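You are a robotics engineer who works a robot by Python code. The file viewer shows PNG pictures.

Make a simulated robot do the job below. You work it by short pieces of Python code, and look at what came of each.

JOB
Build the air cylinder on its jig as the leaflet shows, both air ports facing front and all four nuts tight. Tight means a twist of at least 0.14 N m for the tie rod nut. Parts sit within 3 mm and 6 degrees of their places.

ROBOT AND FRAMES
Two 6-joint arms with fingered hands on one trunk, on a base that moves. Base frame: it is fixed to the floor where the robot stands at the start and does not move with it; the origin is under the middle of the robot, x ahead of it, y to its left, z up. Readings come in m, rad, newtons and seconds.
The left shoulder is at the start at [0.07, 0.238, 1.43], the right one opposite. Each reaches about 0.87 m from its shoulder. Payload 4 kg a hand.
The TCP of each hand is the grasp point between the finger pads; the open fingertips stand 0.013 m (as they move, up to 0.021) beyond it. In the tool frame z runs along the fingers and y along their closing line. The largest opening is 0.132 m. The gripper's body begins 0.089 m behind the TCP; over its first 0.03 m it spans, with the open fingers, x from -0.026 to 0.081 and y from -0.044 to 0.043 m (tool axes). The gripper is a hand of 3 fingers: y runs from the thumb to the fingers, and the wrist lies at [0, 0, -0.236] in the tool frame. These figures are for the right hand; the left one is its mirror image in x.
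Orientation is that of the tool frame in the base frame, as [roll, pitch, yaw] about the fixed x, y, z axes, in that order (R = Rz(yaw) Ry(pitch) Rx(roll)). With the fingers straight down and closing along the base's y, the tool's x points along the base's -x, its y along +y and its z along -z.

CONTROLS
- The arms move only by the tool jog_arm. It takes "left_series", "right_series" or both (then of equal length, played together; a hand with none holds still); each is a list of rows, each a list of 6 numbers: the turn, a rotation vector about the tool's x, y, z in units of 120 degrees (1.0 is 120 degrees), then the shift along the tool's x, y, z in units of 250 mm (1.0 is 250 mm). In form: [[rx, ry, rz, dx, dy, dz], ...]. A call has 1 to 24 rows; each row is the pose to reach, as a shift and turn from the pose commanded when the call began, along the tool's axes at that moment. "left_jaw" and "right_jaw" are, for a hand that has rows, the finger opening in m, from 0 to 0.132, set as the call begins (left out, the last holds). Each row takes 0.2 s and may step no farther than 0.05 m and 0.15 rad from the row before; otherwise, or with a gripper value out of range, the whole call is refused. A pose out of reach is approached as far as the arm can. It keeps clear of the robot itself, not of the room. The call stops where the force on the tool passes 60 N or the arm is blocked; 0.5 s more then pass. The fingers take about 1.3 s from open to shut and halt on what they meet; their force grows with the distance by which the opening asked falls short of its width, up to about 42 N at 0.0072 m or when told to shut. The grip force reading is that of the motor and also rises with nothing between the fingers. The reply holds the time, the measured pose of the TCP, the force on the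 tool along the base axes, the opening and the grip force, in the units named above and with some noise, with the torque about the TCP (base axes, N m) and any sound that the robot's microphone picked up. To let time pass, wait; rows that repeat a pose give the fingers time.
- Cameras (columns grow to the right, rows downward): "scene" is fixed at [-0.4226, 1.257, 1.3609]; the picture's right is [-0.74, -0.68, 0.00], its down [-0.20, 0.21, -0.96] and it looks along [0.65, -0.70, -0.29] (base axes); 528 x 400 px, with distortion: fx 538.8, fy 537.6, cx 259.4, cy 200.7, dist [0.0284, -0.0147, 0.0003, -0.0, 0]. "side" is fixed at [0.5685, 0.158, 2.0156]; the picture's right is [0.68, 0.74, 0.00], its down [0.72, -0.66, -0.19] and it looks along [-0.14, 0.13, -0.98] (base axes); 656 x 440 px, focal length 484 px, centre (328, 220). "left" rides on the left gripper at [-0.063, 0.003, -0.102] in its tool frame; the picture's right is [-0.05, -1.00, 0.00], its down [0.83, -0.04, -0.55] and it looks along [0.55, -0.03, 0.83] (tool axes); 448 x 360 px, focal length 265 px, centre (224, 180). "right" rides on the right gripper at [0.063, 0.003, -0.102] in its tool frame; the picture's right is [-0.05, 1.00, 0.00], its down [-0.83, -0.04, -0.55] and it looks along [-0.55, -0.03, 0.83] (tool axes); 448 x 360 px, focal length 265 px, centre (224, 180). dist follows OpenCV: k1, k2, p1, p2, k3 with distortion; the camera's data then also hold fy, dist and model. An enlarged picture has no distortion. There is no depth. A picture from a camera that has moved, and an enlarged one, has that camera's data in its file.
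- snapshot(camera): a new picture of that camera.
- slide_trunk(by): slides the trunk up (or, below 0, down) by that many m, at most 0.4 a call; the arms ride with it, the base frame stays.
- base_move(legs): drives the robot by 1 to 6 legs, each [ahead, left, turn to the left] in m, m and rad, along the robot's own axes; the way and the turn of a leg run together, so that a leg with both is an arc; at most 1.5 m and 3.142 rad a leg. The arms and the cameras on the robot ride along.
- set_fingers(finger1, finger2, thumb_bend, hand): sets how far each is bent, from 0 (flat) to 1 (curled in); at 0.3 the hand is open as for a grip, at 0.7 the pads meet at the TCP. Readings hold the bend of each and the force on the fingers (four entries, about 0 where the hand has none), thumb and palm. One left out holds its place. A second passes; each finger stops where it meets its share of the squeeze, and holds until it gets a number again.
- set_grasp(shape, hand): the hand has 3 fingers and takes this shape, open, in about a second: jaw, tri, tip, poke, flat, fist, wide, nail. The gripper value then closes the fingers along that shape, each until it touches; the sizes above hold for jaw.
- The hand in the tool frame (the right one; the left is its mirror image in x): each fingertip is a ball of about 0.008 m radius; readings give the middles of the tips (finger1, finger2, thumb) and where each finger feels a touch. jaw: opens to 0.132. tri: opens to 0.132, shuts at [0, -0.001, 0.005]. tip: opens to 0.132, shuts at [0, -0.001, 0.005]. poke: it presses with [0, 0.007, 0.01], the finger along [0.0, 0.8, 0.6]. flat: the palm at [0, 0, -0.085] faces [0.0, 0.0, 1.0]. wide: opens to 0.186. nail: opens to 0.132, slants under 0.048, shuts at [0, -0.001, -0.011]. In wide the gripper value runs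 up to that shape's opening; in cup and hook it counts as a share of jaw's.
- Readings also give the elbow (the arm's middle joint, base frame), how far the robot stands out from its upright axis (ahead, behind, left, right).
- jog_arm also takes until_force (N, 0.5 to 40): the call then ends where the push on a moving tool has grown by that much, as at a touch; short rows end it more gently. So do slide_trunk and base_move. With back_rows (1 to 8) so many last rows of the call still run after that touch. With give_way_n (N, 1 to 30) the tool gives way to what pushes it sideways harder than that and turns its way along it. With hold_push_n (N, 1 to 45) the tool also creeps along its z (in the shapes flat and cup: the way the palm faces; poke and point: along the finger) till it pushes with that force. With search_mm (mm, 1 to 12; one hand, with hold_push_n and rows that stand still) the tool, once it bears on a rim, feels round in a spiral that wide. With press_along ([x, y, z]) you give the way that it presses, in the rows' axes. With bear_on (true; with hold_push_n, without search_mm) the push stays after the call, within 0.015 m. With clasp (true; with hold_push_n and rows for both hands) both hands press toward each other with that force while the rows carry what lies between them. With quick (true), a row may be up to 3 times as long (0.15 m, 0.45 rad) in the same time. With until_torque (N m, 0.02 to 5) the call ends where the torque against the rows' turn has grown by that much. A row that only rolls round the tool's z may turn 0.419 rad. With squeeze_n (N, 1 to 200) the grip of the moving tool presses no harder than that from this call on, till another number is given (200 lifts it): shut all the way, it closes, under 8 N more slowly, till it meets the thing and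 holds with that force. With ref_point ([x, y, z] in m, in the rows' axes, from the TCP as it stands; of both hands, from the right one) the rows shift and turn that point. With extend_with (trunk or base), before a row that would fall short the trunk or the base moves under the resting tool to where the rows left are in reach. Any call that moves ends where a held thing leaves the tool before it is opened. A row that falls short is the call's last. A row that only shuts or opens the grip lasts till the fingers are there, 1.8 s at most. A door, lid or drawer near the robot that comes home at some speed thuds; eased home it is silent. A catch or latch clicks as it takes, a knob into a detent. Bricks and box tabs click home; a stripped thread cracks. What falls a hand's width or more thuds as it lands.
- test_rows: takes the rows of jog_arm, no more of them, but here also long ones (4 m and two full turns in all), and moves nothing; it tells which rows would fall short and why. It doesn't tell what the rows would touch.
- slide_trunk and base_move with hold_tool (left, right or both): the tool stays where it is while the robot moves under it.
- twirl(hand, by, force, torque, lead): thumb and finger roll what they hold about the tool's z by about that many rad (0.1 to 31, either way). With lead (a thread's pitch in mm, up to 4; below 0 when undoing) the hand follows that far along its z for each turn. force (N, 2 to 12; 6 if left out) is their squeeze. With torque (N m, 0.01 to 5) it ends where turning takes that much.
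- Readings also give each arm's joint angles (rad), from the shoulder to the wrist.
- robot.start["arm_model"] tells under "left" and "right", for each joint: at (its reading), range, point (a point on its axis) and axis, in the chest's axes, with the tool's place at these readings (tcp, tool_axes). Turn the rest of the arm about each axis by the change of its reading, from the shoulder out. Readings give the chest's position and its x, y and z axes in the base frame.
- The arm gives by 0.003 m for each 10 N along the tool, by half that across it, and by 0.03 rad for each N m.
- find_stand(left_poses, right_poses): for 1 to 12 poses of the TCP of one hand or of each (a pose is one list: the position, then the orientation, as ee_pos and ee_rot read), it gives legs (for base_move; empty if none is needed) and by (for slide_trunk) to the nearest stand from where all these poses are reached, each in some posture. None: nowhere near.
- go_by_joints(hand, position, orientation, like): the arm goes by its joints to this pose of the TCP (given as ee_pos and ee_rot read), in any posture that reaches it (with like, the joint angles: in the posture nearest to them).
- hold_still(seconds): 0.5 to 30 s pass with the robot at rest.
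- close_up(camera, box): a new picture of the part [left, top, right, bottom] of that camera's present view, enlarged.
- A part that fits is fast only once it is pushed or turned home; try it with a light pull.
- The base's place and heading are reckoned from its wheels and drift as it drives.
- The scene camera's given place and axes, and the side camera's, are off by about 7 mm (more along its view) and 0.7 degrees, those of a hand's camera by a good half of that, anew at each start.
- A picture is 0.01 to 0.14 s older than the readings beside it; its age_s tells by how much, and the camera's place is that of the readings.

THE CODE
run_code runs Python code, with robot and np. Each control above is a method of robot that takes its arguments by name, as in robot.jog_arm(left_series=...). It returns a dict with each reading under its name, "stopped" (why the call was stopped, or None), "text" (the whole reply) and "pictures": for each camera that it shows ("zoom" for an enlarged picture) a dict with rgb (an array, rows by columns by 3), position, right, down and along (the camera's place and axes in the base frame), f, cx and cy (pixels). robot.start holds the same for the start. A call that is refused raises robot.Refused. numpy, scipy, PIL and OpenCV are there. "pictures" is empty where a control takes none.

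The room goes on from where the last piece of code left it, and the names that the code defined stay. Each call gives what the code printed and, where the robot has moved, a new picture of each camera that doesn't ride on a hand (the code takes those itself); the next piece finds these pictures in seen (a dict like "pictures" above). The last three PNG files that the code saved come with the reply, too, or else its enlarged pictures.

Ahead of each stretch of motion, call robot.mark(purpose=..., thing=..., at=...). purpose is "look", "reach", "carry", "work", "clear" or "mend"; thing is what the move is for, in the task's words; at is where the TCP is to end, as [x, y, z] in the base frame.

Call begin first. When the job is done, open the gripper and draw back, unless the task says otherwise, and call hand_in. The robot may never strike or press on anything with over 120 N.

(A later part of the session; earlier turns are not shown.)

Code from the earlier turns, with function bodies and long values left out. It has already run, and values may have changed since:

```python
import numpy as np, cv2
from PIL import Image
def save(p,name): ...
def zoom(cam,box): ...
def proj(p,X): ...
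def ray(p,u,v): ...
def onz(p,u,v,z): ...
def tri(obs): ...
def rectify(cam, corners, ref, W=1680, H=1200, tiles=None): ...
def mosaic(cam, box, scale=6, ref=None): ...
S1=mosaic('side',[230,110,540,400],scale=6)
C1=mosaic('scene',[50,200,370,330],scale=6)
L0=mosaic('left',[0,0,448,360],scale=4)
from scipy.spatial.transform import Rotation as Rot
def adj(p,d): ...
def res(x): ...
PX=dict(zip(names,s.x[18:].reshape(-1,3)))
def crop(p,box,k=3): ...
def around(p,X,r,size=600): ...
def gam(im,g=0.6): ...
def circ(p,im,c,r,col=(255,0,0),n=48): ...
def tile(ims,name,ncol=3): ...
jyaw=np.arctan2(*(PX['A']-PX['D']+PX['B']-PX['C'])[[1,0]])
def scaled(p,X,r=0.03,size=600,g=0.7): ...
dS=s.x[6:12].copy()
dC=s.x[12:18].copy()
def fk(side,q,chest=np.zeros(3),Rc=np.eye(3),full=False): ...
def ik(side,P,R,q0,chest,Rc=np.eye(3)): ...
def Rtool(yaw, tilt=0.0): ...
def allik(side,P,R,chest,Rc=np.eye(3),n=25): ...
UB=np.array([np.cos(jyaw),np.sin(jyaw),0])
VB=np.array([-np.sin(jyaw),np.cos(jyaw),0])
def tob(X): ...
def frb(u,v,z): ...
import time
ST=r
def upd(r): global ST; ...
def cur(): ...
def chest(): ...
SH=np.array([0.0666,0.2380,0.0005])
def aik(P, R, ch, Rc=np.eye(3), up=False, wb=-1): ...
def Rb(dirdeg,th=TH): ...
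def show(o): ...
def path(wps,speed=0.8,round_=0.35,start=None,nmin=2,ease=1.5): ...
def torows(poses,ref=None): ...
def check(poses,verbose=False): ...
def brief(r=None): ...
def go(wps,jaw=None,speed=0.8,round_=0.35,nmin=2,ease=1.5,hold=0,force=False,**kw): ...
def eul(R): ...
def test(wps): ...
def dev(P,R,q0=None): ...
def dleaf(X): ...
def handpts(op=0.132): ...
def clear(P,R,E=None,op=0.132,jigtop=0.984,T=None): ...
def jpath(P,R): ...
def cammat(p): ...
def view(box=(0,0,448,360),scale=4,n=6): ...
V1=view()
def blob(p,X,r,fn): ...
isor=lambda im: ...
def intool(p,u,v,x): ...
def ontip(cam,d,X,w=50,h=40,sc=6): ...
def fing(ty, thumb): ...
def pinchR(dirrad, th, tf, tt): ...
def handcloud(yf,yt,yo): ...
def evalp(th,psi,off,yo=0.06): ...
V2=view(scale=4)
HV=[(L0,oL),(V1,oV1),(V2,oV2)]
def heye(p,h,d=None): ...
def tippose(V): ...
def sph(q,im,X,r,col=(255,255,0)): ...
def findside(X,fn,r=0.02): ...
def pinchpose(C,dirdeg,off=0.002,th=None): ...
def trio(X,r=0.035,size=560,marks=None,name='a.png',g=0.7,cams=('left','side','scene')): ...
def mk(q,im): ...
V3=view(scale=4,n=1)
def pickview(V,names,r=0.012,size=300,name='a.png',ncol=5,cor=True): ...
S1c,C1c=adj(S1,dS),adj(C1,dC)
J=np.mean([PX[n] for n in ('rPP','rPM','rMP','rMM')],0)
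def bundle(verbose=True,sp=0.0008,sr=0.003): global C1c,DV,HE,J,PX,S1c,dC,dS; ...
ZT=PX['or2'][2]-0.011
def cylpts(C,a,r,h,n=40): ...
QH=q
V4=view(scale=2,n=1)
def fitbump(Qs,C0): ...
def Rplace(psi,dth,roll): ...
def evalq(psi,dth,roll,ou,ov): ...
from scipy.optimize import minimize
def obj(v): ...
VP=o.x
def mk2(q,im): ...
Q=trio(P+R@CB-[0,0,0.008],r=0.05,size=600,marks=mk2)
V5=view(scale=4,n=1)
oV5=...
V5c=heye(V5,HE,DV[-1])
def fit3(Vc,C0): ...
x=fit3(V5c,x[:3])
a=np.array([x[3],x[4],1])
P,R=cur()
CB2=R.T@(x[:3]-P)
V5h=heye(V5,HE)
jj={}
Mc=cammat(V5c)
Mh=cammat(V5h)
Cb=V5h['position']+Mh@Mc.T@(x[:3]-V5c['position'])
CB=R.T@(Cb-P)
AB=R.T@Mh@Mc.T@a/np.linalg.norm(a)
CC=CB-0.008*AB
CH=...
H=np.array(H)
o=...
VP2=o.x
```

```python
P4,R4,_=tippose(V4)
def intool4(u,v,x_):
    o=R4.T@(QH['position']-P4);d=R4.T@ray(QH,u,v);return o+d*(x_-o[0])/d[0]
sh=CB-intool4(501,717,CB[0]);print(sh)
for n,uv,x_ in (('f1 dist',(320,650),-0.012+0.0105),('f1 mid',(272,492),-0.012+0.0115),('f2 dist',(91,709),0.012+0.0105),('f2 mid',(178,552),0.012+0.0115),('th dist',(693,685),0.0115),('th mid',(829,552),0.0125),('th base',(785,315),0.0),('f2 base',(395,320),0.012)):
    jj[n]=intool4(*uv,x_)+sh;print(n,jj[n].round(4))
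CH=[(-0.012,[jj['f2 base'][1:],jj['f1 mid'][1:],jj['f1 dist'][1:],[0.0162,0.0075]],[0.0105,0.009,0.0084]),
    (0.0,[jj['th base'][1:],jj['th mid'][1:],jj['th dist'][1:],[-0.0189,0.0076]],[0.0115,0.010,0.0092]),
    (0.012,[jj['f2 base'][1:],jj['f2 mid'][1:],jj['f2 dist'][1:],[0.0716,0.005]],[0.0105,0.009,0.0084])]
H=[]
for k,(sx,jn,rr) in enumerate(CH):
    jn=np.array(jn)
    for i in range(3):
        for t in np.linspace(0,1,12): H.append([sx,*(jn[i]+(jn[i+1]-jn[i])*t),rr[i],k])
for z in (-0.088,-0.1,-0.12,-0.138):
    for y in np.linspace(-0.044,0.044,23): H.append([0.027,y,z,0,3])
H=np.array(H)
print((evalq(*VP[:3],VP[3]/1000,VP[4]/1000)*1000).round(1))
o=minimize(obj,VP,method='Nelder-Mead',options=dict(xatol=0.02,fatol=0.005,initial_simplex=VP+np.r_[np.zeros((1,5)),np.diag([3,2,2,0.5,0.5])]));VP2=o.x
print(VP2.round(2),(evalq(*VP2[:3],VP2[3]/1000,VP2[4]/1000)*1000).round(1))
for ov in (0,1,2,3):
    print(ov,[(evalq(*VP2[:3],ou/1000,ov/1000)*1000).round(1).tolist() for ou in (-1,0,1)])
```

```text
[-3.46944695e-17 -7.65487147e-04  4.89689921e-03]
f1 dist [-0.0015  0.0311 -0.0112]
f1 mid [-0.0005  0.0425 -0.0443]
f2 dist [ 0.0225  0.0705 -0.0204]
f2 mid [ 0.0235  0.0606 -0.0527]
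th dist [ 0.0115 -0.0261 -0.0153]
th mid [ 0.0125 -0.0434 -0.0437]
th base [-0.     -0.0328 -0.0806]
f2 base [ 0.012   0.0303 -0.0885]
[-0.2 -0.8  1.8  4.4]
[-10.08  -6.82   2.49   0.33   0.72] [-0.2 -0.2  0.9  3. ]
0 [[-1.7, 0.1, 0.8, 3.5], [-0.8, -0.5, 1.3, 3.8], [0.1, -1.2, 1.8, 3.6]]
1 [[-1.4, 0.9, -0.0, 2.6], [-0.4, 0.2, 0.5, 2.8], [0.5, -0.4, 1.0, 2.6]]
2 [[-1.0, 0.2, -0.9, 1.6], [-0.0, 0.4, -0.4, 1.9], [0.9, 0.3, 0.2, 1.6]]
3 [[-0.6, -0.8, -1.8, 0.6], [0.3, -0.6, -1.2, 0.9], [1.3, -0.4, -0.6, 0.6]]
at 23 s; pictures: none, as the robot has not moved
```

```python
RP=Rplace(*VP2[:3]);OFF=(0.5*UB+1.3*VB)/1000
P,R=cur();bc=x[:3]-0.008*a           # true place of the reference point
cc_read=P+R@CC
tgt=cc_read+np.r_[(J+OFF-bc)[:2],-0.013]
robot.mark(purpose='carry',thing='orange bumper',at=list(map(float,tgt-RP@CC+[0,0,-0.114])))
r=go([(tgt-RP@CC+[0,0,0.010],RP),(tgt-RP@CC,RP)],speed=0.1,hold=2)
def locate(feats,name='a.png'):
    pass
P,R=cur()
V6=view(box=(130,0,350,200),scale=4,n=1);V6h=heye(V6,HE)
x=fit3(V6h,P+R@CB);a=np.array([x[3],x[4],1]);print(x.round(4).tolist(),np.degrees(x[3:5]),'offset',(x[:3]-0.008*a-J-OFF).round(4))
Q=trio(P+R@CB-[0,0,0.008],r=0.05,size=600,marks=mk2)
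```

```text
t 24.3 stop None pos [0.3477, 0.443, 0.9984] rot [2.943, -0.629, 1.869] F [-0.4, 0.3, 0.4] T [-0.02, 0.0, 0.01] open 0.0211 grip 4.5
   ff [4.0, 0.1, 0.1, 0.0, 4.2, 0.0] tips [[-0.0117, 0.0162, 0.0075], [0.0124, 0.0716, 0.0052], [0.0007, -0.0189, 0.0076]] q [-0.223, 0.337, 0.0, 2.105, -0.344, -1.876, 0.202] chest [0.0031, 0.002, 1.4282]
   >> left joints allow a turn about the tool's z of: [3.142, -2.793]
[0.3471, 0.4441, 0.9888, 0.0873, 0.0757, 0.0002, -0.0003, 0.0, -0.0004, -0.0003, -0.0008] [5.00145926 4.33760638] offset [-0.001  -0.0003 -0.0001]
at 24 s; pictures: scene, side, a.png
```

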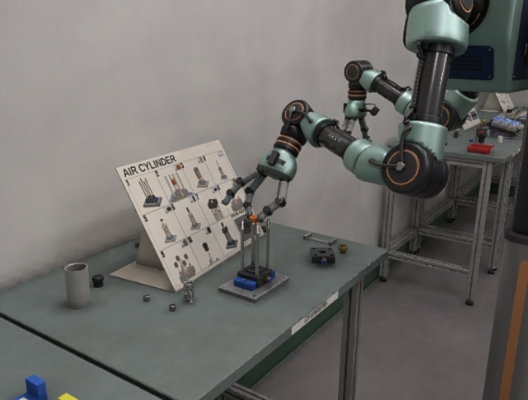

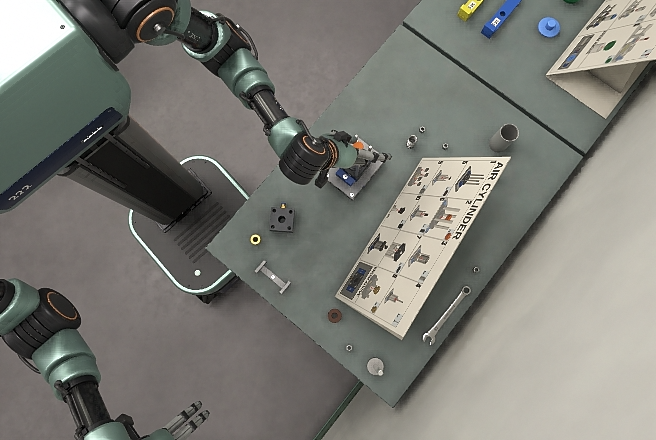

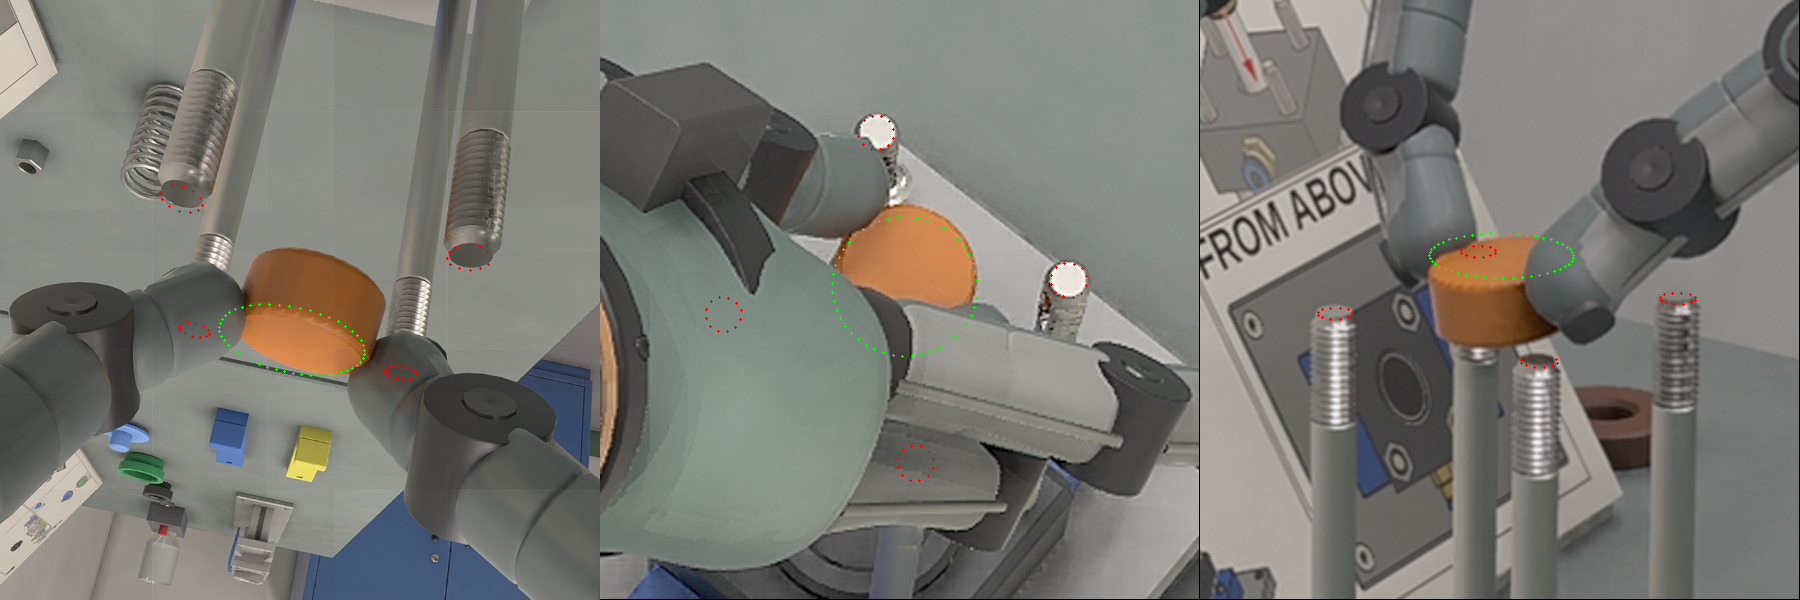

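```python
for V in (V1,V2,V3,V4,V5,V6):
    P_,R_,_=tippose(V);print((R_.T@(V['position']-P_)).round(4),Rot.from_matrix(R_.T@cammat(V)).as_rotvec().round(4))
P_=np.array(robot.start['left_ee_pos']);R_=Rot.from_euler('xyz',robot.start['left_ee_rot']).as_matrix();print((R_.T@(L0['position']-P_)).round(4),Rot.from_matrix(R_.T@cammat(L0)).as_rotvec().round(4))
for k in range(3):
    p=robot.snapshot(camera='left')['pictures']['left'];print(p['position'],p['along'],p['age_s'])
```

```text
[-0.0652 -0.0002 -0.102 ] [-0.4526  0.477  -1.5715]
[-0.0631  0.0019 -0.1007] [-0.4531  0.4768 -1.5704]
[-0.0652  0.0016 -0.1021] [-0.4515  0.4743 -1.5714]
[-0.0646  0.0028 -0.1011] [-0.4505  0.4773 -1.5719]
[-0.0632  0.0038 -0.1007] [-0.4517  0.4764 -1.5721]
[-0.0624  0.0021 -0.0997] [-0.4528  0.4723 -1.5702]
[-0.0614  0.0057 -0.1007] [-0.4526  0.4761 -1.5726]
[0.3627 0.3344 1.0411] [-0.1404  0.9302 -0.339 ] 0.043
[0.3627 0.3344 1.0411] [-0.1404  0.9302 -0.339 ] 0.043
[0.3627 0.3344 1.0411] [-0.1404  0.9302 -0.339 ] 0.043
at 24 s; pictures: none, as the robot has not moved
```

```python
L0['st']=robot.start
RCAM=Rot.from_rotvec([-0.4522,0.4757,-1.5714]).as_matrix();PCAM=np.array([-0.063,0.003,-0.102])
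def fromtcp(V):
    P_,R_,_=tippose(V);q=dict(V);q['position']=P_+R_@PCAM;q['right'],q['down'],q['along']=(R_@RCAM).T;return q
HV0=list(HV);V3['w']=1
bundle(False,sp=0.0005,sr=0.002)
HV=[(fromtcp(V),o) for V,o in HV0]
bundle(False,sp=0.0005,sr=0.002)
```

```text
cost 27.4 HE [-0.0021 -0.0005  0.0063 -0.0025  0.0043 -0.0014] sd [0.0006 0.0012 0.0008 0.002  0.0024 0.0021] J [0.3474 0.4426 0.9802]
[[ 0.0011 -0.0001 -0.0001  0.0003 -0.0023 -0.001 ]
 [ 0.0005 -0.0002 -0.0003  0.0001  0.0007 -0.0007]
 [-0.0009  0.0008  0.0003  0.0001 -0.0001  0.0012]
 [-0.0001 -0.0006  0.0006 -0.0011 -0.0012  0.0015]
 [-0.0003  0.0003  0.      0.0009 -0.0003  0.0006]]
cost 21.5 HE [-0.0025 -0.0011  0.006  -0.003   0.0033 -0.0005] sd [0.0005 0.0008 0.0007 0.0018 0.0023 0.0019] J [0.3477 0.4409 0.981 ]
[[ 0.      0.0001  0.      0.0003 -0.0002 -0.0006]
 [ 0.0001  0.0007 -0.0003  0.0018  0.      0.0009]
 [ 0.0002  0.      0.0009 -0.0002 -0.0002  0.0001]
 [-0.0005 -0.0008 -0.0001 -0.0006  0.0003  0.0001]
 [ 0.     -0.0001 -0.0001  0.0005 -0.0005  0.0003]]
at 24 s; pictures: none, as the robot has not moved
```

```python
def hview(X=None,r=0.04,box=None,scale=4):
    base=fromtcp(dict(st=ST,f=265.3,cx=224.,cy=180.))
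    if box is None:
        p=heye(base,HE);c=proj(p,X);h=r*p['f']/((X-p['position'])@p['along'])*1.1
        box=[max(c[0]-h,0),max(c[1]-h,0),min(c[0]+h,448),min(c[1]+h,360)]
        if box[2]-box[0]<5 or box[3]-box[1]<5: return None
    raw=mosaic('left',list(box),scale);raw['st']=ST;raw=fromtcp(raw);p=heye(raw,HE);p['raw']=raw;return p
def trio(X,r=0.035,size=560,marks=None,name='a.png',g=0.7,cams=('left','side','scene')):
    ims=[];out=[]
    for cam in cams:
        if cam=='left':
            p=hview(X,r)
            if p is None: continue
        else:
            w=r*520/np.linalg.norm(W2(X)-(S1 if cam=='side' else C1)['position'])*1.3
            p=fixedview(cam,X,w)
        q=around(p,X,r,size);im=gam(q['rgb'],g).copy()
        if marks: marks(q,im)
        ims.append(cv2.resize(im,(size,size)) if abs(im.shape[0]-size)>8 else im);out.append(q)
    tile(ims,name);return out
# TW maps robot (odometry) coordinates to the world map; identity until the base drives
TW=(np.eye(3),np.zeros(3))
def W2(X): return np.asarray(X)@TW[0].T+TW[1]
def R2(X): return (np.asarray(X)-TW[1])@TW[0]
def fixedview(cam,X,w):
    p=ontip(cam,dS if cam=='side' else dC,W2(X),w,w);p['position']=R2(p['position'])
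    for k in ('right','down','along'): p[k]=TW[0].T@p[k]
    return p
P,R=cur();Z0=P[2];P0=P+[0.001,0.0003,0]
r=go([(P0+[0,0,-0.004],RP),(P0+[0,0,-0.050],RP)],speed=0.08,round_=0,ease=0,until_force=4,hold=2)
P,R=cur()
Q=trio(P+R@CB-[0,0,0.0],r=0.05,size=600,marks=mk2)
```

```text
t 27.7 stop None pos [0.35, 0.4434, 0.9468] rot [2.947, -0.617, 1.857] F [0.3, 0.6, 0.3] T [0.01, 0.01, -0.02] open 0.0211 grip 4.3
   ff [3.9, 0.1, 0.0, 0.0, 4.2, 0.1] tips [[-0.0117, 0.0162, 0.0075], [0.0124, 0.0716, 0.0052], [0.0007, -0.0189, 0.0076]] q [-0.239, 0.286, 0.0, 1.965, -0.37, -1.721, 0.236] chest [0.0029, 0.002, 1.4282]
   >> left joints allow a turn about the tool's z of: [3.142, -2.618]
at 28 s; pictures: scene, side, a.png
```

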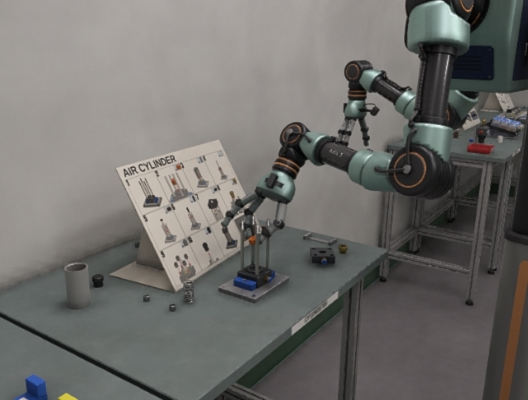

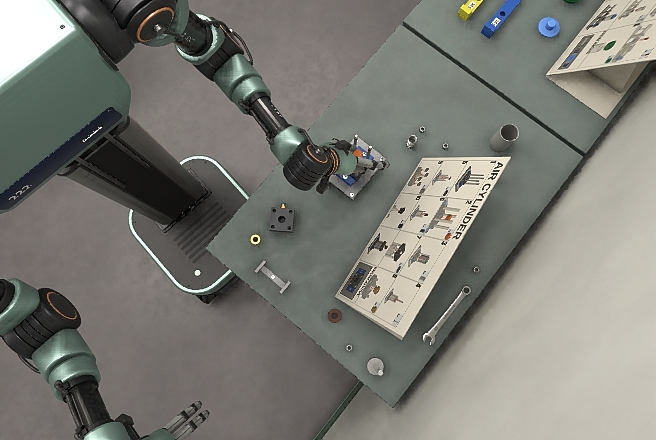

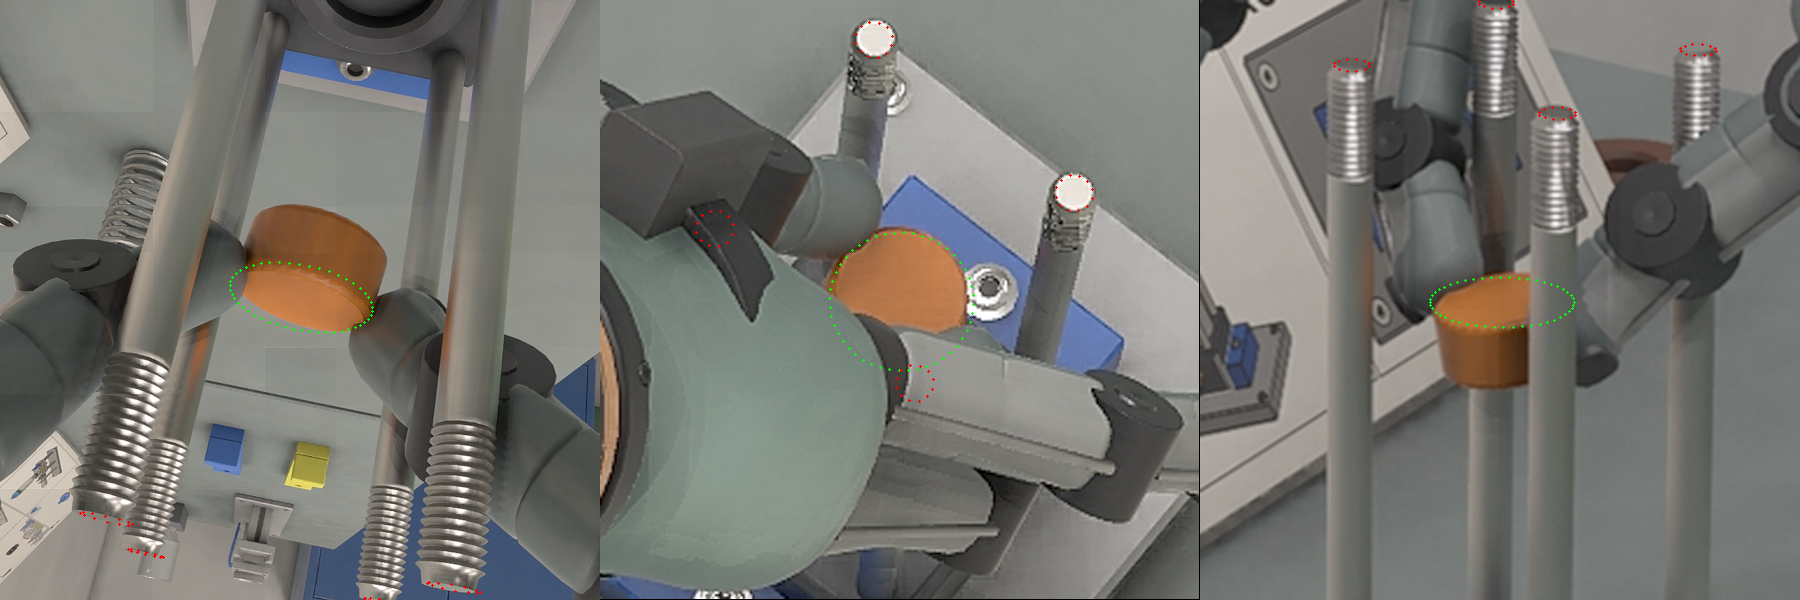

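```python
def bumpoff():
    P,R=cur();x=fit3(hview(P+R@CB,0.04),P+R@CB);a=np.array([x[3],x[4],1])
    o=x[:3]-0.011*a-J;print(x.round(4).tolist(),'tilt',np.degrees(x[3:5]).round(1),'bottom centre offset u,v,z',np.round([o@UB,o@VB,o[2]],4));return o
o=bumpoff()
P,R=cur();P0=P-np.r_[o[:2],0]+0.0008*VB
dz=-0.112-o[2];print(dz)
r=go([(P0+[0,0,-0.015],R),(P0+[0,0,dz],R)],speed=0.09,round_=0,ease=0,until_force=4,hold=2)
o=bumpoff();P,R=cur()
def mk3(q,im):
    circ(q,im,J+[0,0,-0.119],0.0128,(0,255,255))
Q=trio(P+R@CB-[0,0,0.01],r=0.035,size=600,marks=mk3)
```

```text
[0.3503, 0.4429, 0.9379, 0.1011, 0.0807, -0.0005, -0.0004, -0.0003, -0.0005, 0.0002, -0.0007] tilt [5.8 4.6] bottom centre offset u,v,z [ 0.0017  0.0009 -0.0541]
-0.05788448317754637
t 31.1 stop None pos [0.3474, 0.4429, 0.8893] rot [2.947, -0.617, 1.857] F [0.2, -0.3, 0.7] T [-0.02, 0.02, -0.01] open 0.021 grip 4.4
   ff [4.3, 0.0, 0.0, 0.0, 4.5, 0.0] tips [[-0.0117, 0.0162, 0.0075], [0.0124, 0.0716, 0.0052], [0.0007, -0.0189, 0.0076]] q [-0.239, 0.227, 0.0, 1.787, -0.422, -1.552, 0.288] chest [0.003, 0.0019, 1.4282]
   >> left joints allow a turn about the tool's z of: [3.142, -2.618]
[0.3483, 0.4424, 0.8805, 0.1155, 0.086, -0.0001, -0.0004, 0.0002, -0.0001, 0.0003, -0.0006] tilt [6.6 4.9] bottom centre offset u,v,z [-0.0005  0.0006 -0.1116]
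at 31 s; pictures: scene, side, a.png
```

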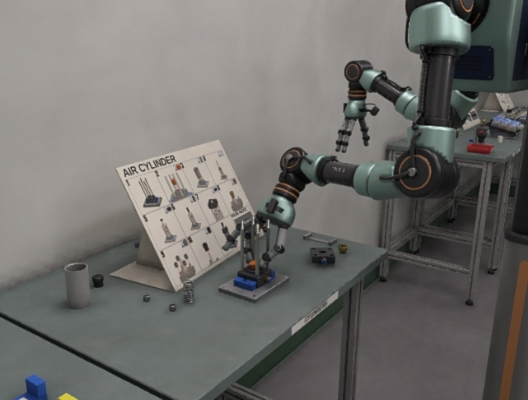

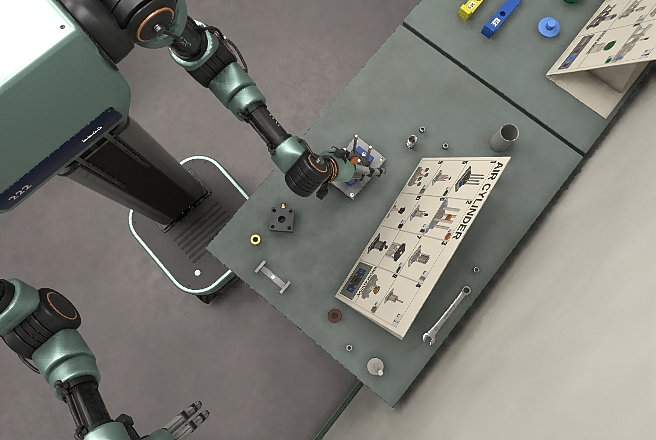

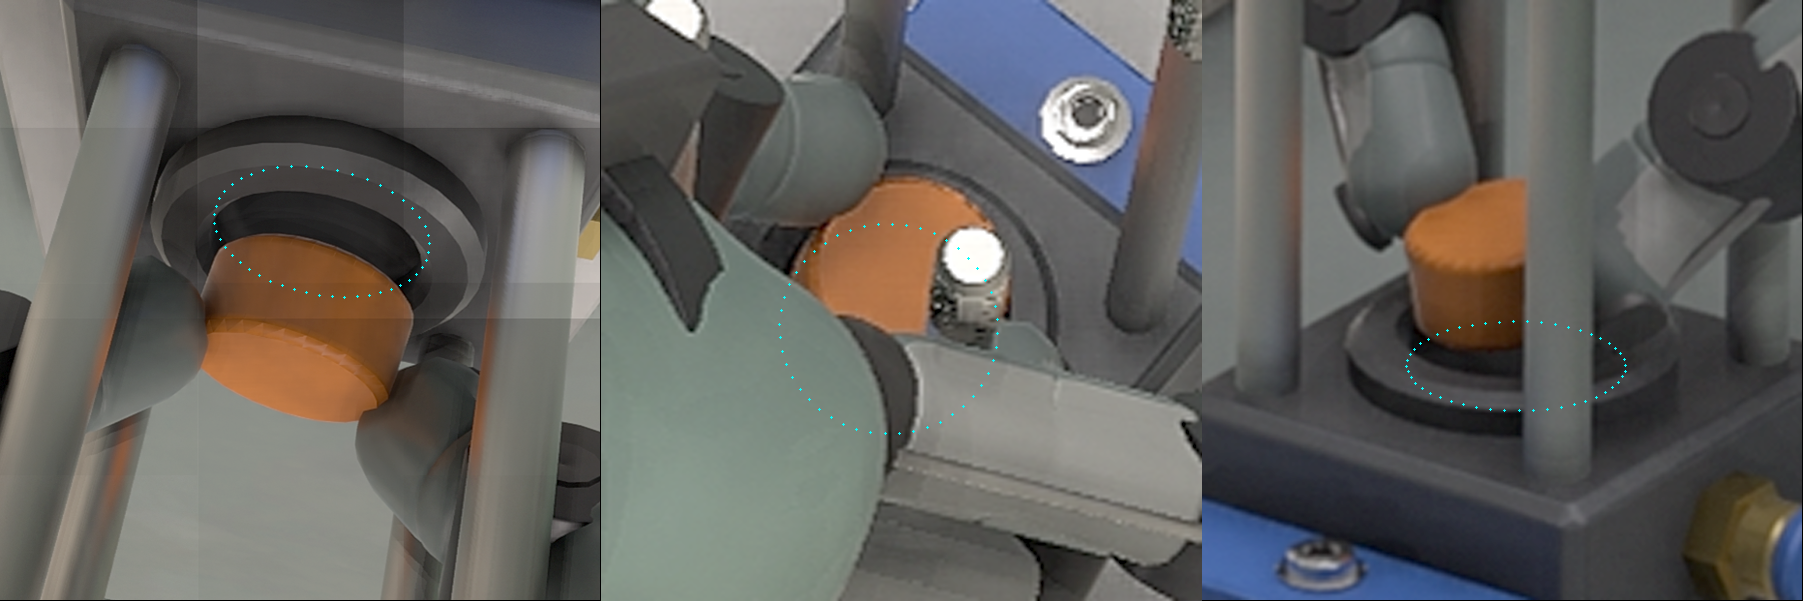

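```python
P,R=cur();P0=P+0.0004*UB-0.0005*VB
r=go([(P0+[0,0,-0.002],R),(P0+[0,0,-0.010],R)],speed=0.03,round_=0,ease=0,until_force=2.5)
o=bumpoff();P,R=cur()
Q=trio(P+R@CB-[0,0,0.005],r=0.035,size=600)
```

```text
t 33.2 stop stopped in row 8 (left hand): the force on the tool changed by as much as was asked; the commanded pose now lies on the row's line, as far along as the tool got pos [0.3487, 0.4431, 0.8834] rot [2.946, -0.617, 1.857] F [0.7, -0.8, 0.4] T [0.02, -0.02, -0.01] open 0.0211 grip 4.6
   ff [4.8, 0.0, 0.1, 0.1, 4.2, 0.1] tips [[-0.0117, 0.0162, 0.0075], [0.0124, 0.0716, 0.0052], [0.0007, -0.0189, 0.0076]] q [-0.236, 0.225, 0.0, 1.768, -0.424, -1.534, 0.293] chest [0.0032, 0.0016, 1.4282]
   >> left joints allow a turn about the tool's z of: [3.316, -2.618] | stopped in row 8 (left hand): the force on the tool changed by as much as was asked; the commanded pose now lies on the row's line, as far along as the tool got
[0.3491, 0.4421, 0.8767, 0.2148, -0.0759, 0.0013, -0.0004, 0.0008, 0.0005, 0.0001, -0.0008] tilt [12.3 -4.4] bottom centre offset u,v,z [-0.0006  0.0021 -0.1153]
at 33 s; pictures: scene, side, a.png
```

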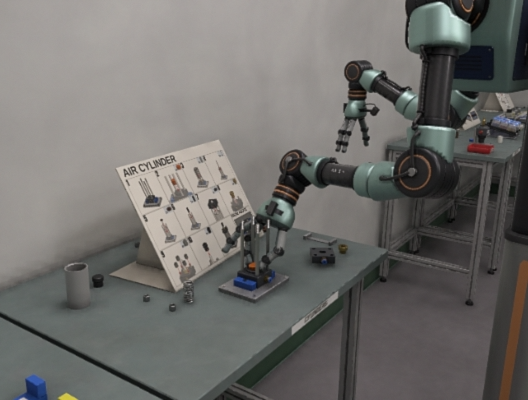

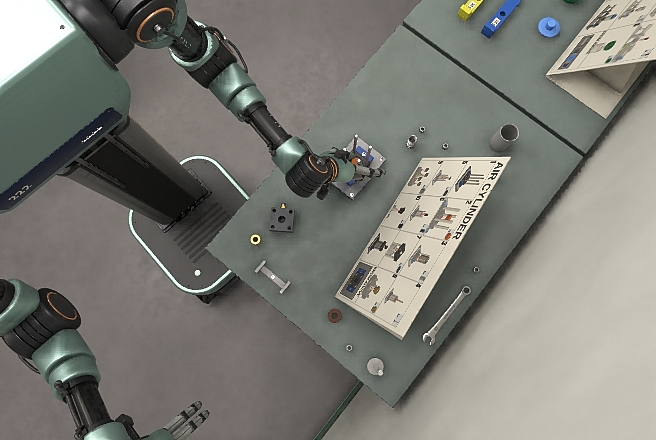

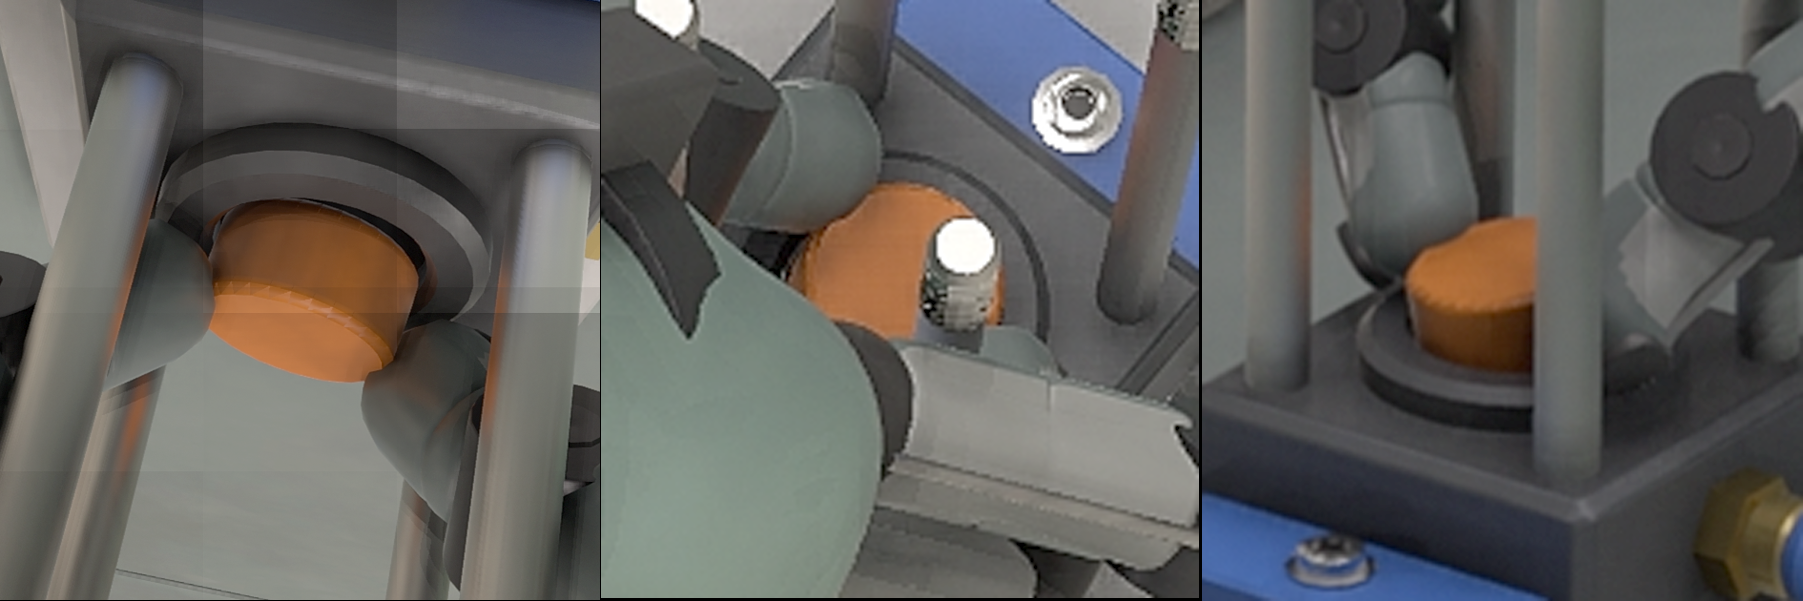

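```python
robot.mark(purpose='clear',thing='orange bumper',at=ST['left_ee_pos'])
r=upd(robot.set_fingers(finger1=0.615,thumb_bend=0.625,hand='left'));brief();print(r['left_bend'])
o=bumpoff();P,R=cur()
Q=trio(P+R@CB-[0,0,0.005],r=0.035,size=600)
```

```text
t 34.2 stop None pos [0.3482, 0.4435, 0.8832] rot [2.947, -0.617, 1.857] F [-0.5, -0.6, -0.1] T [0.01, -0.01, 0.01] open 0.0322 grip 0.0
   ff [0.1, 0.0, 0.0, 0.0, 0.0, 0.1] tips [[-0.0125, 0.0224, 0.0064], [0.0124, 0.0716, 0.0052], [0.0, -0.023, 0.0034]] q [-0.236, 0.223, 0.0, 1.766, -0.426, -1.534, 0.293] chest [0.003, 0.0019, 1.4282]
[0.61, 0.32, 0.62]
[0.3475, 0.4422, 0.873, -0.0069, 0.0227, -0.0005, -0.0006, -0.0004, -0.0001, 0.0005, -0.0008] tilt [-0.4  1.3] bottom centre offset u,v,z [ 1.00e-04  1.10e-03 -1.19e-01]
at 34 s; pictures: scene, side, a.png
```

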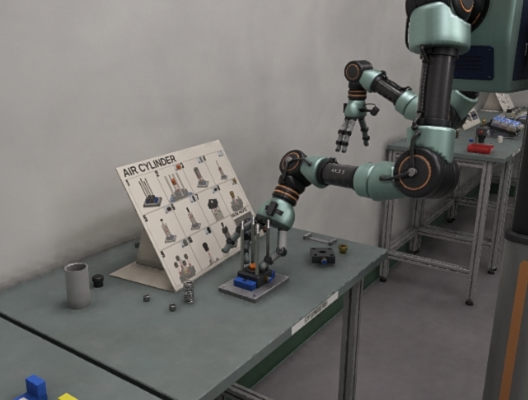

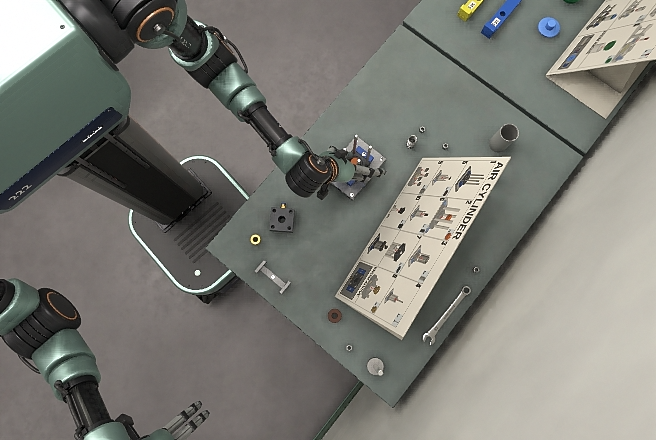

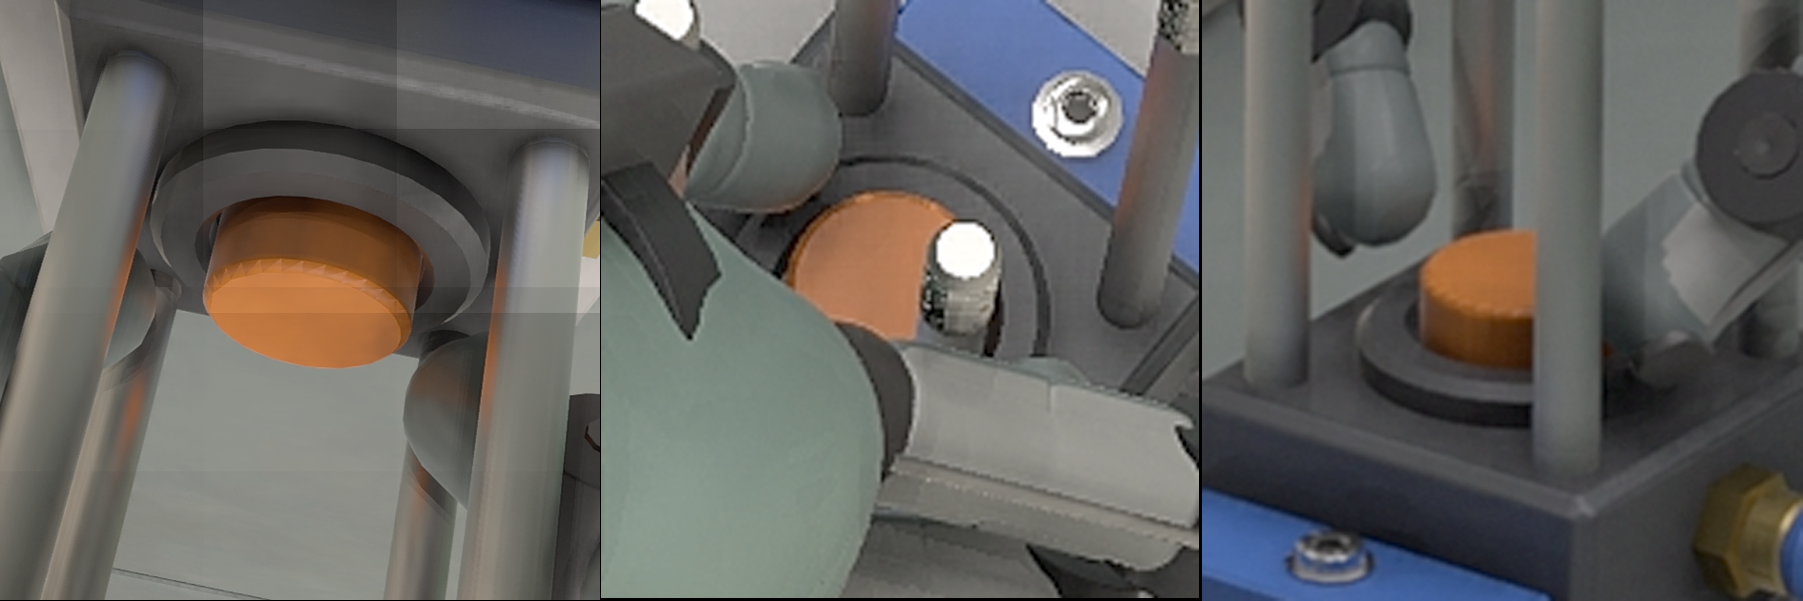

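```python
PX0=dict(PX)
CAP=onz(C1c,290,458,ZT+0.024);print('cap',CAP,'tube',PX['tube'],'ptop',PX['ptop'],'ZT',ZT)
def standpose(u,v,h,zs):
    B=frb(u,v,0);a=jyaw+h;Rz=Rot.from_euler('z',a).as_matrix()
    return B+Rz@np.array([0.003,0.002,zs]),Rz
def margin(P,chs,Rz,R=None,leaf=False):
    R=Rtool(0) if R is None else R
    W=P-0.236*R[:,2];w=Rz.T@(W-chs)-SH;r=np.linalg.norm(w)
    o=aik(P,R,chs,Rz)
    if o is None: return -0.5-max(r-0.638,0)*5-max(abs(w[1])-r*r/0.644,0)*5
    q=o[0];m=min(q[1]-0.0,(1.45-q[1]),(0.634-r)*12,2.5-q[3],2.0-abs(q[5]),2.8-abs(q[4]))
    if leaf:
        ts=np.linspace(0,1,14)[:,None];m=min(m,10*((dleaf(o[2]+(o[1]-o[2])*ts)-np.linspace(0.045,0.055,14)).min()))
    return m
LEGS=np.array([[u,v] for u in (0.015,0.065) for v in (0.05,0.13,0.66,0.74,0.83,0.92)])
def legclear(u,v,h):
    c,s_=np.cos(h),np.sin(h);d=LEGS-[u,v];x_=d@[c,s_];y_=d@[-s_,c]
    dl=np.hypot(np.maximum(abs(x_)-0.235,0),np.maximum(abs(y_)-0.225,0)).min()
    col=max(u+cx*c-cy*s_ for cx in (-0.19,-0.04) for cy in (-0.125,0.125))
    return min(dl,-col)
def tp(n,z): return np.r_[PX[n][:2],z]
SETS=dict(jig=[np.r_[J[:2],z] for z in (0.945,1.03,1.125)],tube=[tp('tube',0.90),tp('tube',1.0)],spring=[tp('spring',0.86),tp('spring',1.04)],head=[tp('hc',0.84),tp('hc',0.95)],bush=[tp('bush',0.84),tp('bush',0.95)],
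  nut1=[tp('nut1',0.835),tp('nut1',1.0)],nut2=[tp('nut2',0.835),tp('nut2',1.0)],cap=[np.r_[CAP[:2],0.84],np.r_[CAP[:2],0.95]],piston=[tp('ptop',0.95),tp('ptop',1.05)],washer=[tp('washer',0.835),tp('washer',0.95)],nut3=[tp('nut3',0.835),tp('nut3',0.95)],nut4=[tp('nut4',0.835),tp('nut4',0.9),tp('nut4',1.12)])
def score(v,keys,verbose=False):
    chs,Rz=standpose(*v);ms={k:min(margin(P,chs,Rz,leaf=k in('nut4','cap','piston','nut3','washer')) for P in SETS[k]) for k in keys}
    ms['legs']=legclear(*v[:3])*4;ms['z']=(1.492-v[3])*50
    if verbose: print(np.round(v,3),'deg',np.degrees(v[2]).round(1),{k:round(float(m),2) for k,m in ms.items()})
    return min(ms.values())
def optst(keys,v0,fixz=None,pen=0,ref=None):
    f=lambda v:-min(score(np.r_[v[:3],fixz or v[3]],keys),0.2 if pen else 9)+(pen*(np.hypot(*(v[:2]-ref[:2]))+0.25*abs(v[2]-ref[2])) if pen else 0)
    v0=np.array(v0,float);o=minimize(f,v0,method='Nelder-Mead',options=dict(maxfev=350,xatol=2e-3,fatol=2e-3,initial_simplex=v0+np.r_[np.zeros((1,4)),np.diag([.04,.04,.15,.03])]))
    v=np.r_[o.x[:3],fixz or o.x[3]];score(v,keys,True);return v
t0=time.time()
KL=['jig','tube','spring','head','bush','nut1','nut2','cap']
vL=optst(KL,[-0.31,0.62,-1.3,1.38]);vL2=optst(KL,[-0.31,0.62,-1.3,1.43],1.428);print(time.time()-t0)
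```

```text
cap [0.59820248 0.68654226 0.84616557] tube [0.5514984  0.75982327 0.90590056] ptop [0.73920361 0.14414411 0.95574309] ZT 0.8221655723184679
[-0.256  0.48  -0.834  1.465] deg -47.8 {'jig': -0.41, 'tube': -0.5, 'spring': -0.5, 'head': -0.48, 'bush': -0.52, 'nut1': -0.52, 'nut2': -0.5, 'cap': 0.14, 'legs': 0.39, 'z': 1.36}
[-0.253  0.514 -0.833  1.428] deg -47.8 {'jig': -0.51, 'tube': -0.54, 'spring': -0.5, 'head': -0.53, 'bush': -0.54, 'nut1': -0.51, 'nut2': -0.5, 'cap': 0.14, 'legs': 0.29, 'z': 3.2}
0.9152693748474121
at 34 s; pictures: none, as the robot has not moved
```

```python
def margin(P,chs,Rz,R=None,leaf=False):
    W=P+[0,0,0.236];w=Rz.T@(W-chs)-SH;r=np.linalg.norm(w)
    c=(r*r-0.3218**2-0.3169**2)/(2*0.3218*0.3169)
    if abs(c)>=1: return (0.634-r)*12 if c>0 else -2
    q4=np.arccos(c)+0.188;a=0.0307+0.3169*np.sin(q4-0.092);L=0.3204+0.3169*np.cos(q4-0.092)
    s2=w[1]/L;m=min((0.634-r)*12,2.5-q4,s2+0.03,(0.995-s2)*4)
    if abs(s2)>=1: return m
    c2=np.sqrt(1-s2*s2);q1=np.arctan2(w[0],-w[2])-np.arctan2(a,L*c2);c1,s1=np.cos(q1),np.sin(q1)
    rot=lambda x,l:np.array([x*c1+l*c2*s1,l*s2,x*s1-l*c2*c1])
    fa=rot(np.sin(q4),np.cos(q4));m=min(m,2.0-np.arccos(-fa[2]),q1+1.15)
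    if leaf:
        E=chs+Rz@(SH+rot(0.0307,0.3204));ts=np.linspace(0,1,14)[:,None];m=min(m,10*((dleaf(W+(E-W)*ts)-np.linspace(0.045,0.055,14)).min()))
    return m
from scipy.optimize import differential_evolution as DE
def optst(keys,zb=(1.2,1.49),ref=None,pen=0.3,cap=0.2):
    f=lambda v:-min(score(v,keys),cap if ref is not None else 9)+(pen*(np.hypot(*(v[:2]-ref[:2]))+0.25*abs(v[2]-ref[2])+abs(v[3]-ref[3])) if ref is not None else 0)
    o=DE(f,[(-0.5,0.05),(-0.3,0.9),(-2.0,0.6),zb],popsize=12,maxiter=60,seed=1,tol=1e-3,polish=False);score(o.x,keys,True);return o.x
t0=time.time()
score([-0.31,0.62,-1.3,1.38],KL,True)
vL=optst(KL);vL2=optst(KL,(1.427,1.429));print(time.time()-t0)
optst([k for k in KL if k not in('bush',)]);optst([k for k in KL if k not in('tube',)]);optst([k for k in KL if k not in('tube','cap')]);optst([k for k in KL if k not in('bush','head')])
```

```text
[-0.31  0.62 -1.3   1.38] deg -74.5 {'jig': -0.62, 'tube': -1.42, 'spring': -3.68, 'head': 0.08, 'bush': 0.03, 'nut1': -3.74, 'nut2': -2.5, 'cap': -0.57, 'legs': 0.4, 'z': 5.6}
[-0.329  0.492 -0.843  1.458] deg -48.3 {'jig': -0.31, 'tube': 0.22, 'spring': -0.06, 'head': -0.27, 'bush': -0.33, 'nut1': -0.33, 'nut2': 0.11, 'cap': -0.33, 'legs': 0.57, 'z': 1.7}
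[-0.353  0.51  -0.853  1.429] deg -48.9 {'jig': -0.37, 'tube': 0.26, 'spring': -0.0, 'head': -0.23, 'bush': -0.36, 'nut1': -0.37, 'nut2': 0.13, 'cap': -0.37, 'legs': 0.6, 'z': 3.15}
5.750064849853516
[-0.306  0.587 -1.047  1.49 ] deg -60.0 {'jig': -0.2, 'tube': -0.1, 'spring': -0.01, 'head': -0.2, 'nut1': -0.2, 'nut2': -0.04, 'cap': -0.2, 'legs': 0.36, 'z': 0.12}
[-0.318  0.486 -0.855  1.474] deg -49.0 {'jig': -0.26, 'spring': -0.12, 'head': -0.27, 'bush': -0.33, 'nut1': -0.32, 'nut2': 0.07, 'cap': -0.33, 'legs': 0.56, 'z': 0.88}
[-0.467  0.418 -0.805  1.406] deg -46.1 {'jig': -0.1, 'spring': 0.04, 'head': 0.03, 'bush': -0.1, 'nut1': -0.1, 'nut2': -0.1, 'legs': 1.16, 'z': 4.29}
[-0.2    0.9   -1.322  1.49 ] deg -75.7 {'jig': -0.03, 'tube': 0.52, 'spring': 0.08, 'nut1': 0.2, 'nut2': 0.3, 'cap': -0.02, 'legs': 0.0, 'z': 0.12}
at 34 s; pictures: none, as the robot has not moved
```

```python
I3=np.eye(3)
print('dz\\dist',[round(d,2) for d in np.arange(0.2,0.63,0.04)])
for dz in (-0.05,0.0,0.05,0.1,0.15,0.2,0.25,0.3,0.35,0.4):
    row=[]
    for d in np.arange(0.2,0.63,0.04):
        ok=[b for b in range(-10,91,1) if margin(SH+np.array([d*np.cos(np.radians(b)),d*np.sin(np.radians(b)),-dz-0.236]),np.zeros(3),I3)>0.03]
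        row.append(f'{ok[0]:3d}-{ok[-1]:2d}' if ok else '   -  ')
    print(f'{dz:5.2f}',' '.join(row))
```

```text
dz\dist [np.float64(0.2), np.float64(0.24), np.float64(0.28), np.float64(0.32), np.float64(0.36), np.float64(0.4), np.float64(0.44), np.float64(0.48), np.float64(0.52), np.float64(0.56), np.float64(0.6)]
-0.05    -      -      -      -    29-29    -    38-38  43-43  48-49  54-55  60-64
 0.00    -      -    20-21  24-25  27-29  31-33  35-37  39-42  44-48  48-54  43-63
 0.05    -      -    19-21  23-25  26-29  29-33  32-38  36-43  38-49  37-55   1-64
 0.10    -      -    19-24  22-27  24-31  27-35  29-40  30-45  29-51   1-57   1-67
 0.15    -    16-25  18-28  20-31  21-35  23-39  23-43  19-48   1-54   1-62   1-73
 0.20   8-31  11-32  13-34  14-37  14-40  11-44   1-48   1-54   1-60   1-69    -  
 0.25   1-42   1-42   1-43   1-45   1-48   1-51   1-56   1-62   1-70   1-89    -  
 0.30   1-59   1-57   1-56   1-57   1-59   1-63   1-68   1-78   1-90    -      -  
 0.35   1-77   1-75   1-75   1-76   1-79   1-83   1-90   1-90   1-90    -      -  
 0.40   1-90   1-90   1-90   1-90   1-90   1-90   1-90   1-90    -      -      -
at 34 s; pictures: none, as the robot has not moved
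```

```python
jz=lambda *zs:[np.r_[J[:2],z] for z in zs]
SETS.update(jigT=jz(0.945,1.07),jigP=jz(1.0,1.115),jigS=jz(0.96,1.055),jigN=jz(0.97,1.0)+[tp(n,1.0) for n in ('rPP','rPM','rMP','rMM')],jigC=jz(1.0,1.04),
 tube=[tp('tube',0.90),tp('tube',0.925)],spring=[tp('spring',0.86),tp('spring',0.89)],head=[tp('hc',0.84),tp('hc',0.88)],bush=[tp('bush',0.84),tp('bush',0.88)],
 nut1=[tp('nut1',0.835),tp('nut1',0.87)],nut2=[tp('nut2',0.835),tp('nut2',0.87)],cap=[np.r_[CAP[:2],0.84],np.r_[CAP[:2],0.87]],piston=[tp('ptop',0.95),tp('ptop',1.115)])
for zs in (1.43,1.49):
    print(zs)
    for keys in (['jigT','tube'],['jigS','spring','head'],['jigS','spring','head','bush'],['jigN','nut1','nut2'],['jigN','jigC','cap'],['nut4'],['piston']):
        optst(keys,(zs-0.001,zs))
```

```text
1.43
[-0.354  0.465 -0.954  1.43 ] deg -54.7 {'jigT': 0.28, 'tube': 0.28, 'legs': 0.76, 'z': 3.11}
[-0.5    0.449 -0.992  1.43 ] deg -56.8 {'jigS': 0.22, 'spring': 0.52, 'head': 0.22, 'legs': 1.26, 'z': 3.11}
[-0.5    0.375 -0.895  1.43 ] deg -51.3 {'jigS': 0.09, 'spring': 0.4, 'head': 0.22, 'bush': 0.09, 'legs': 1.12, 'z': 3.1}
[-0.37   0.9   -1.669  1.43 ] deg -95.6 {'jigN': 0.33, 'nut1': 0.33, 'nut2': 0.33, 'legs': 0.62, 'z': 3.1}
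[-0.294  0.738 -1.49   1.43 ] deg -85.4 {'jigN': 0.21, 'jigC': 0.32, 'cap': 0.14, 'legs': 0.31, 'z': 3.12}
[-0.12   0.668 -1.225  1.43 ] deg -70.2 {'nut4': 0.0, 'legs': 0.0, 'z': 3.11}
[-0.277 -0.125 -0.798  1.43 ] deg -45.7 {'piston': 0.29, 'legs': 0.42, 'z': 3.1}
1.49
[-0.32   0.512 -1.136  1.489] deg -65.1 {'jigT': 0.17, 'tube': 0.28, 'legs': 0.56, 'z': 0.15}
[-0.393  0.535 -1.171  1.489] deg -67.1 {'jigS': 0.17, 'spring': 0.59, 'head': 0.15, 'legs': 0.8, 'z': 0.15}
[-0.218  0.612 -1.476  1.49 ] deg -84.6 {'jigS': 0.05, 'spring': 0.11, 'head': 0.1, 'bush': 0.05, 'legs': 0.05, 'z': 0.12}
[-0.342  0.441 -0.803  1.489] deg -46.0 {'jigN': 0.15, 'nut1': 0.65, 'nut2': 0.49, 'legs': 0.74, 'z': 0.15}
[-0.254  0.689 -1.404  1.489] deg -80.4 {'jigN': 0.21, 'jigC': 0.2, 'cap': 0.14, 'legs': 0.14, 'z': 0.15}
[-0.147  0.459 -1.081  1.49 ] deg -61.9 {'nut4': 0.05, 'legs': 0.05, 'z': 0.1}
[-0.192 -0.284 -0.492  1.489] deg -28.2 {'piston': 0.19, 'legs': 0.67, 'z': 0.15}
at 34 s; pictures: none, as the robot has not moved
```

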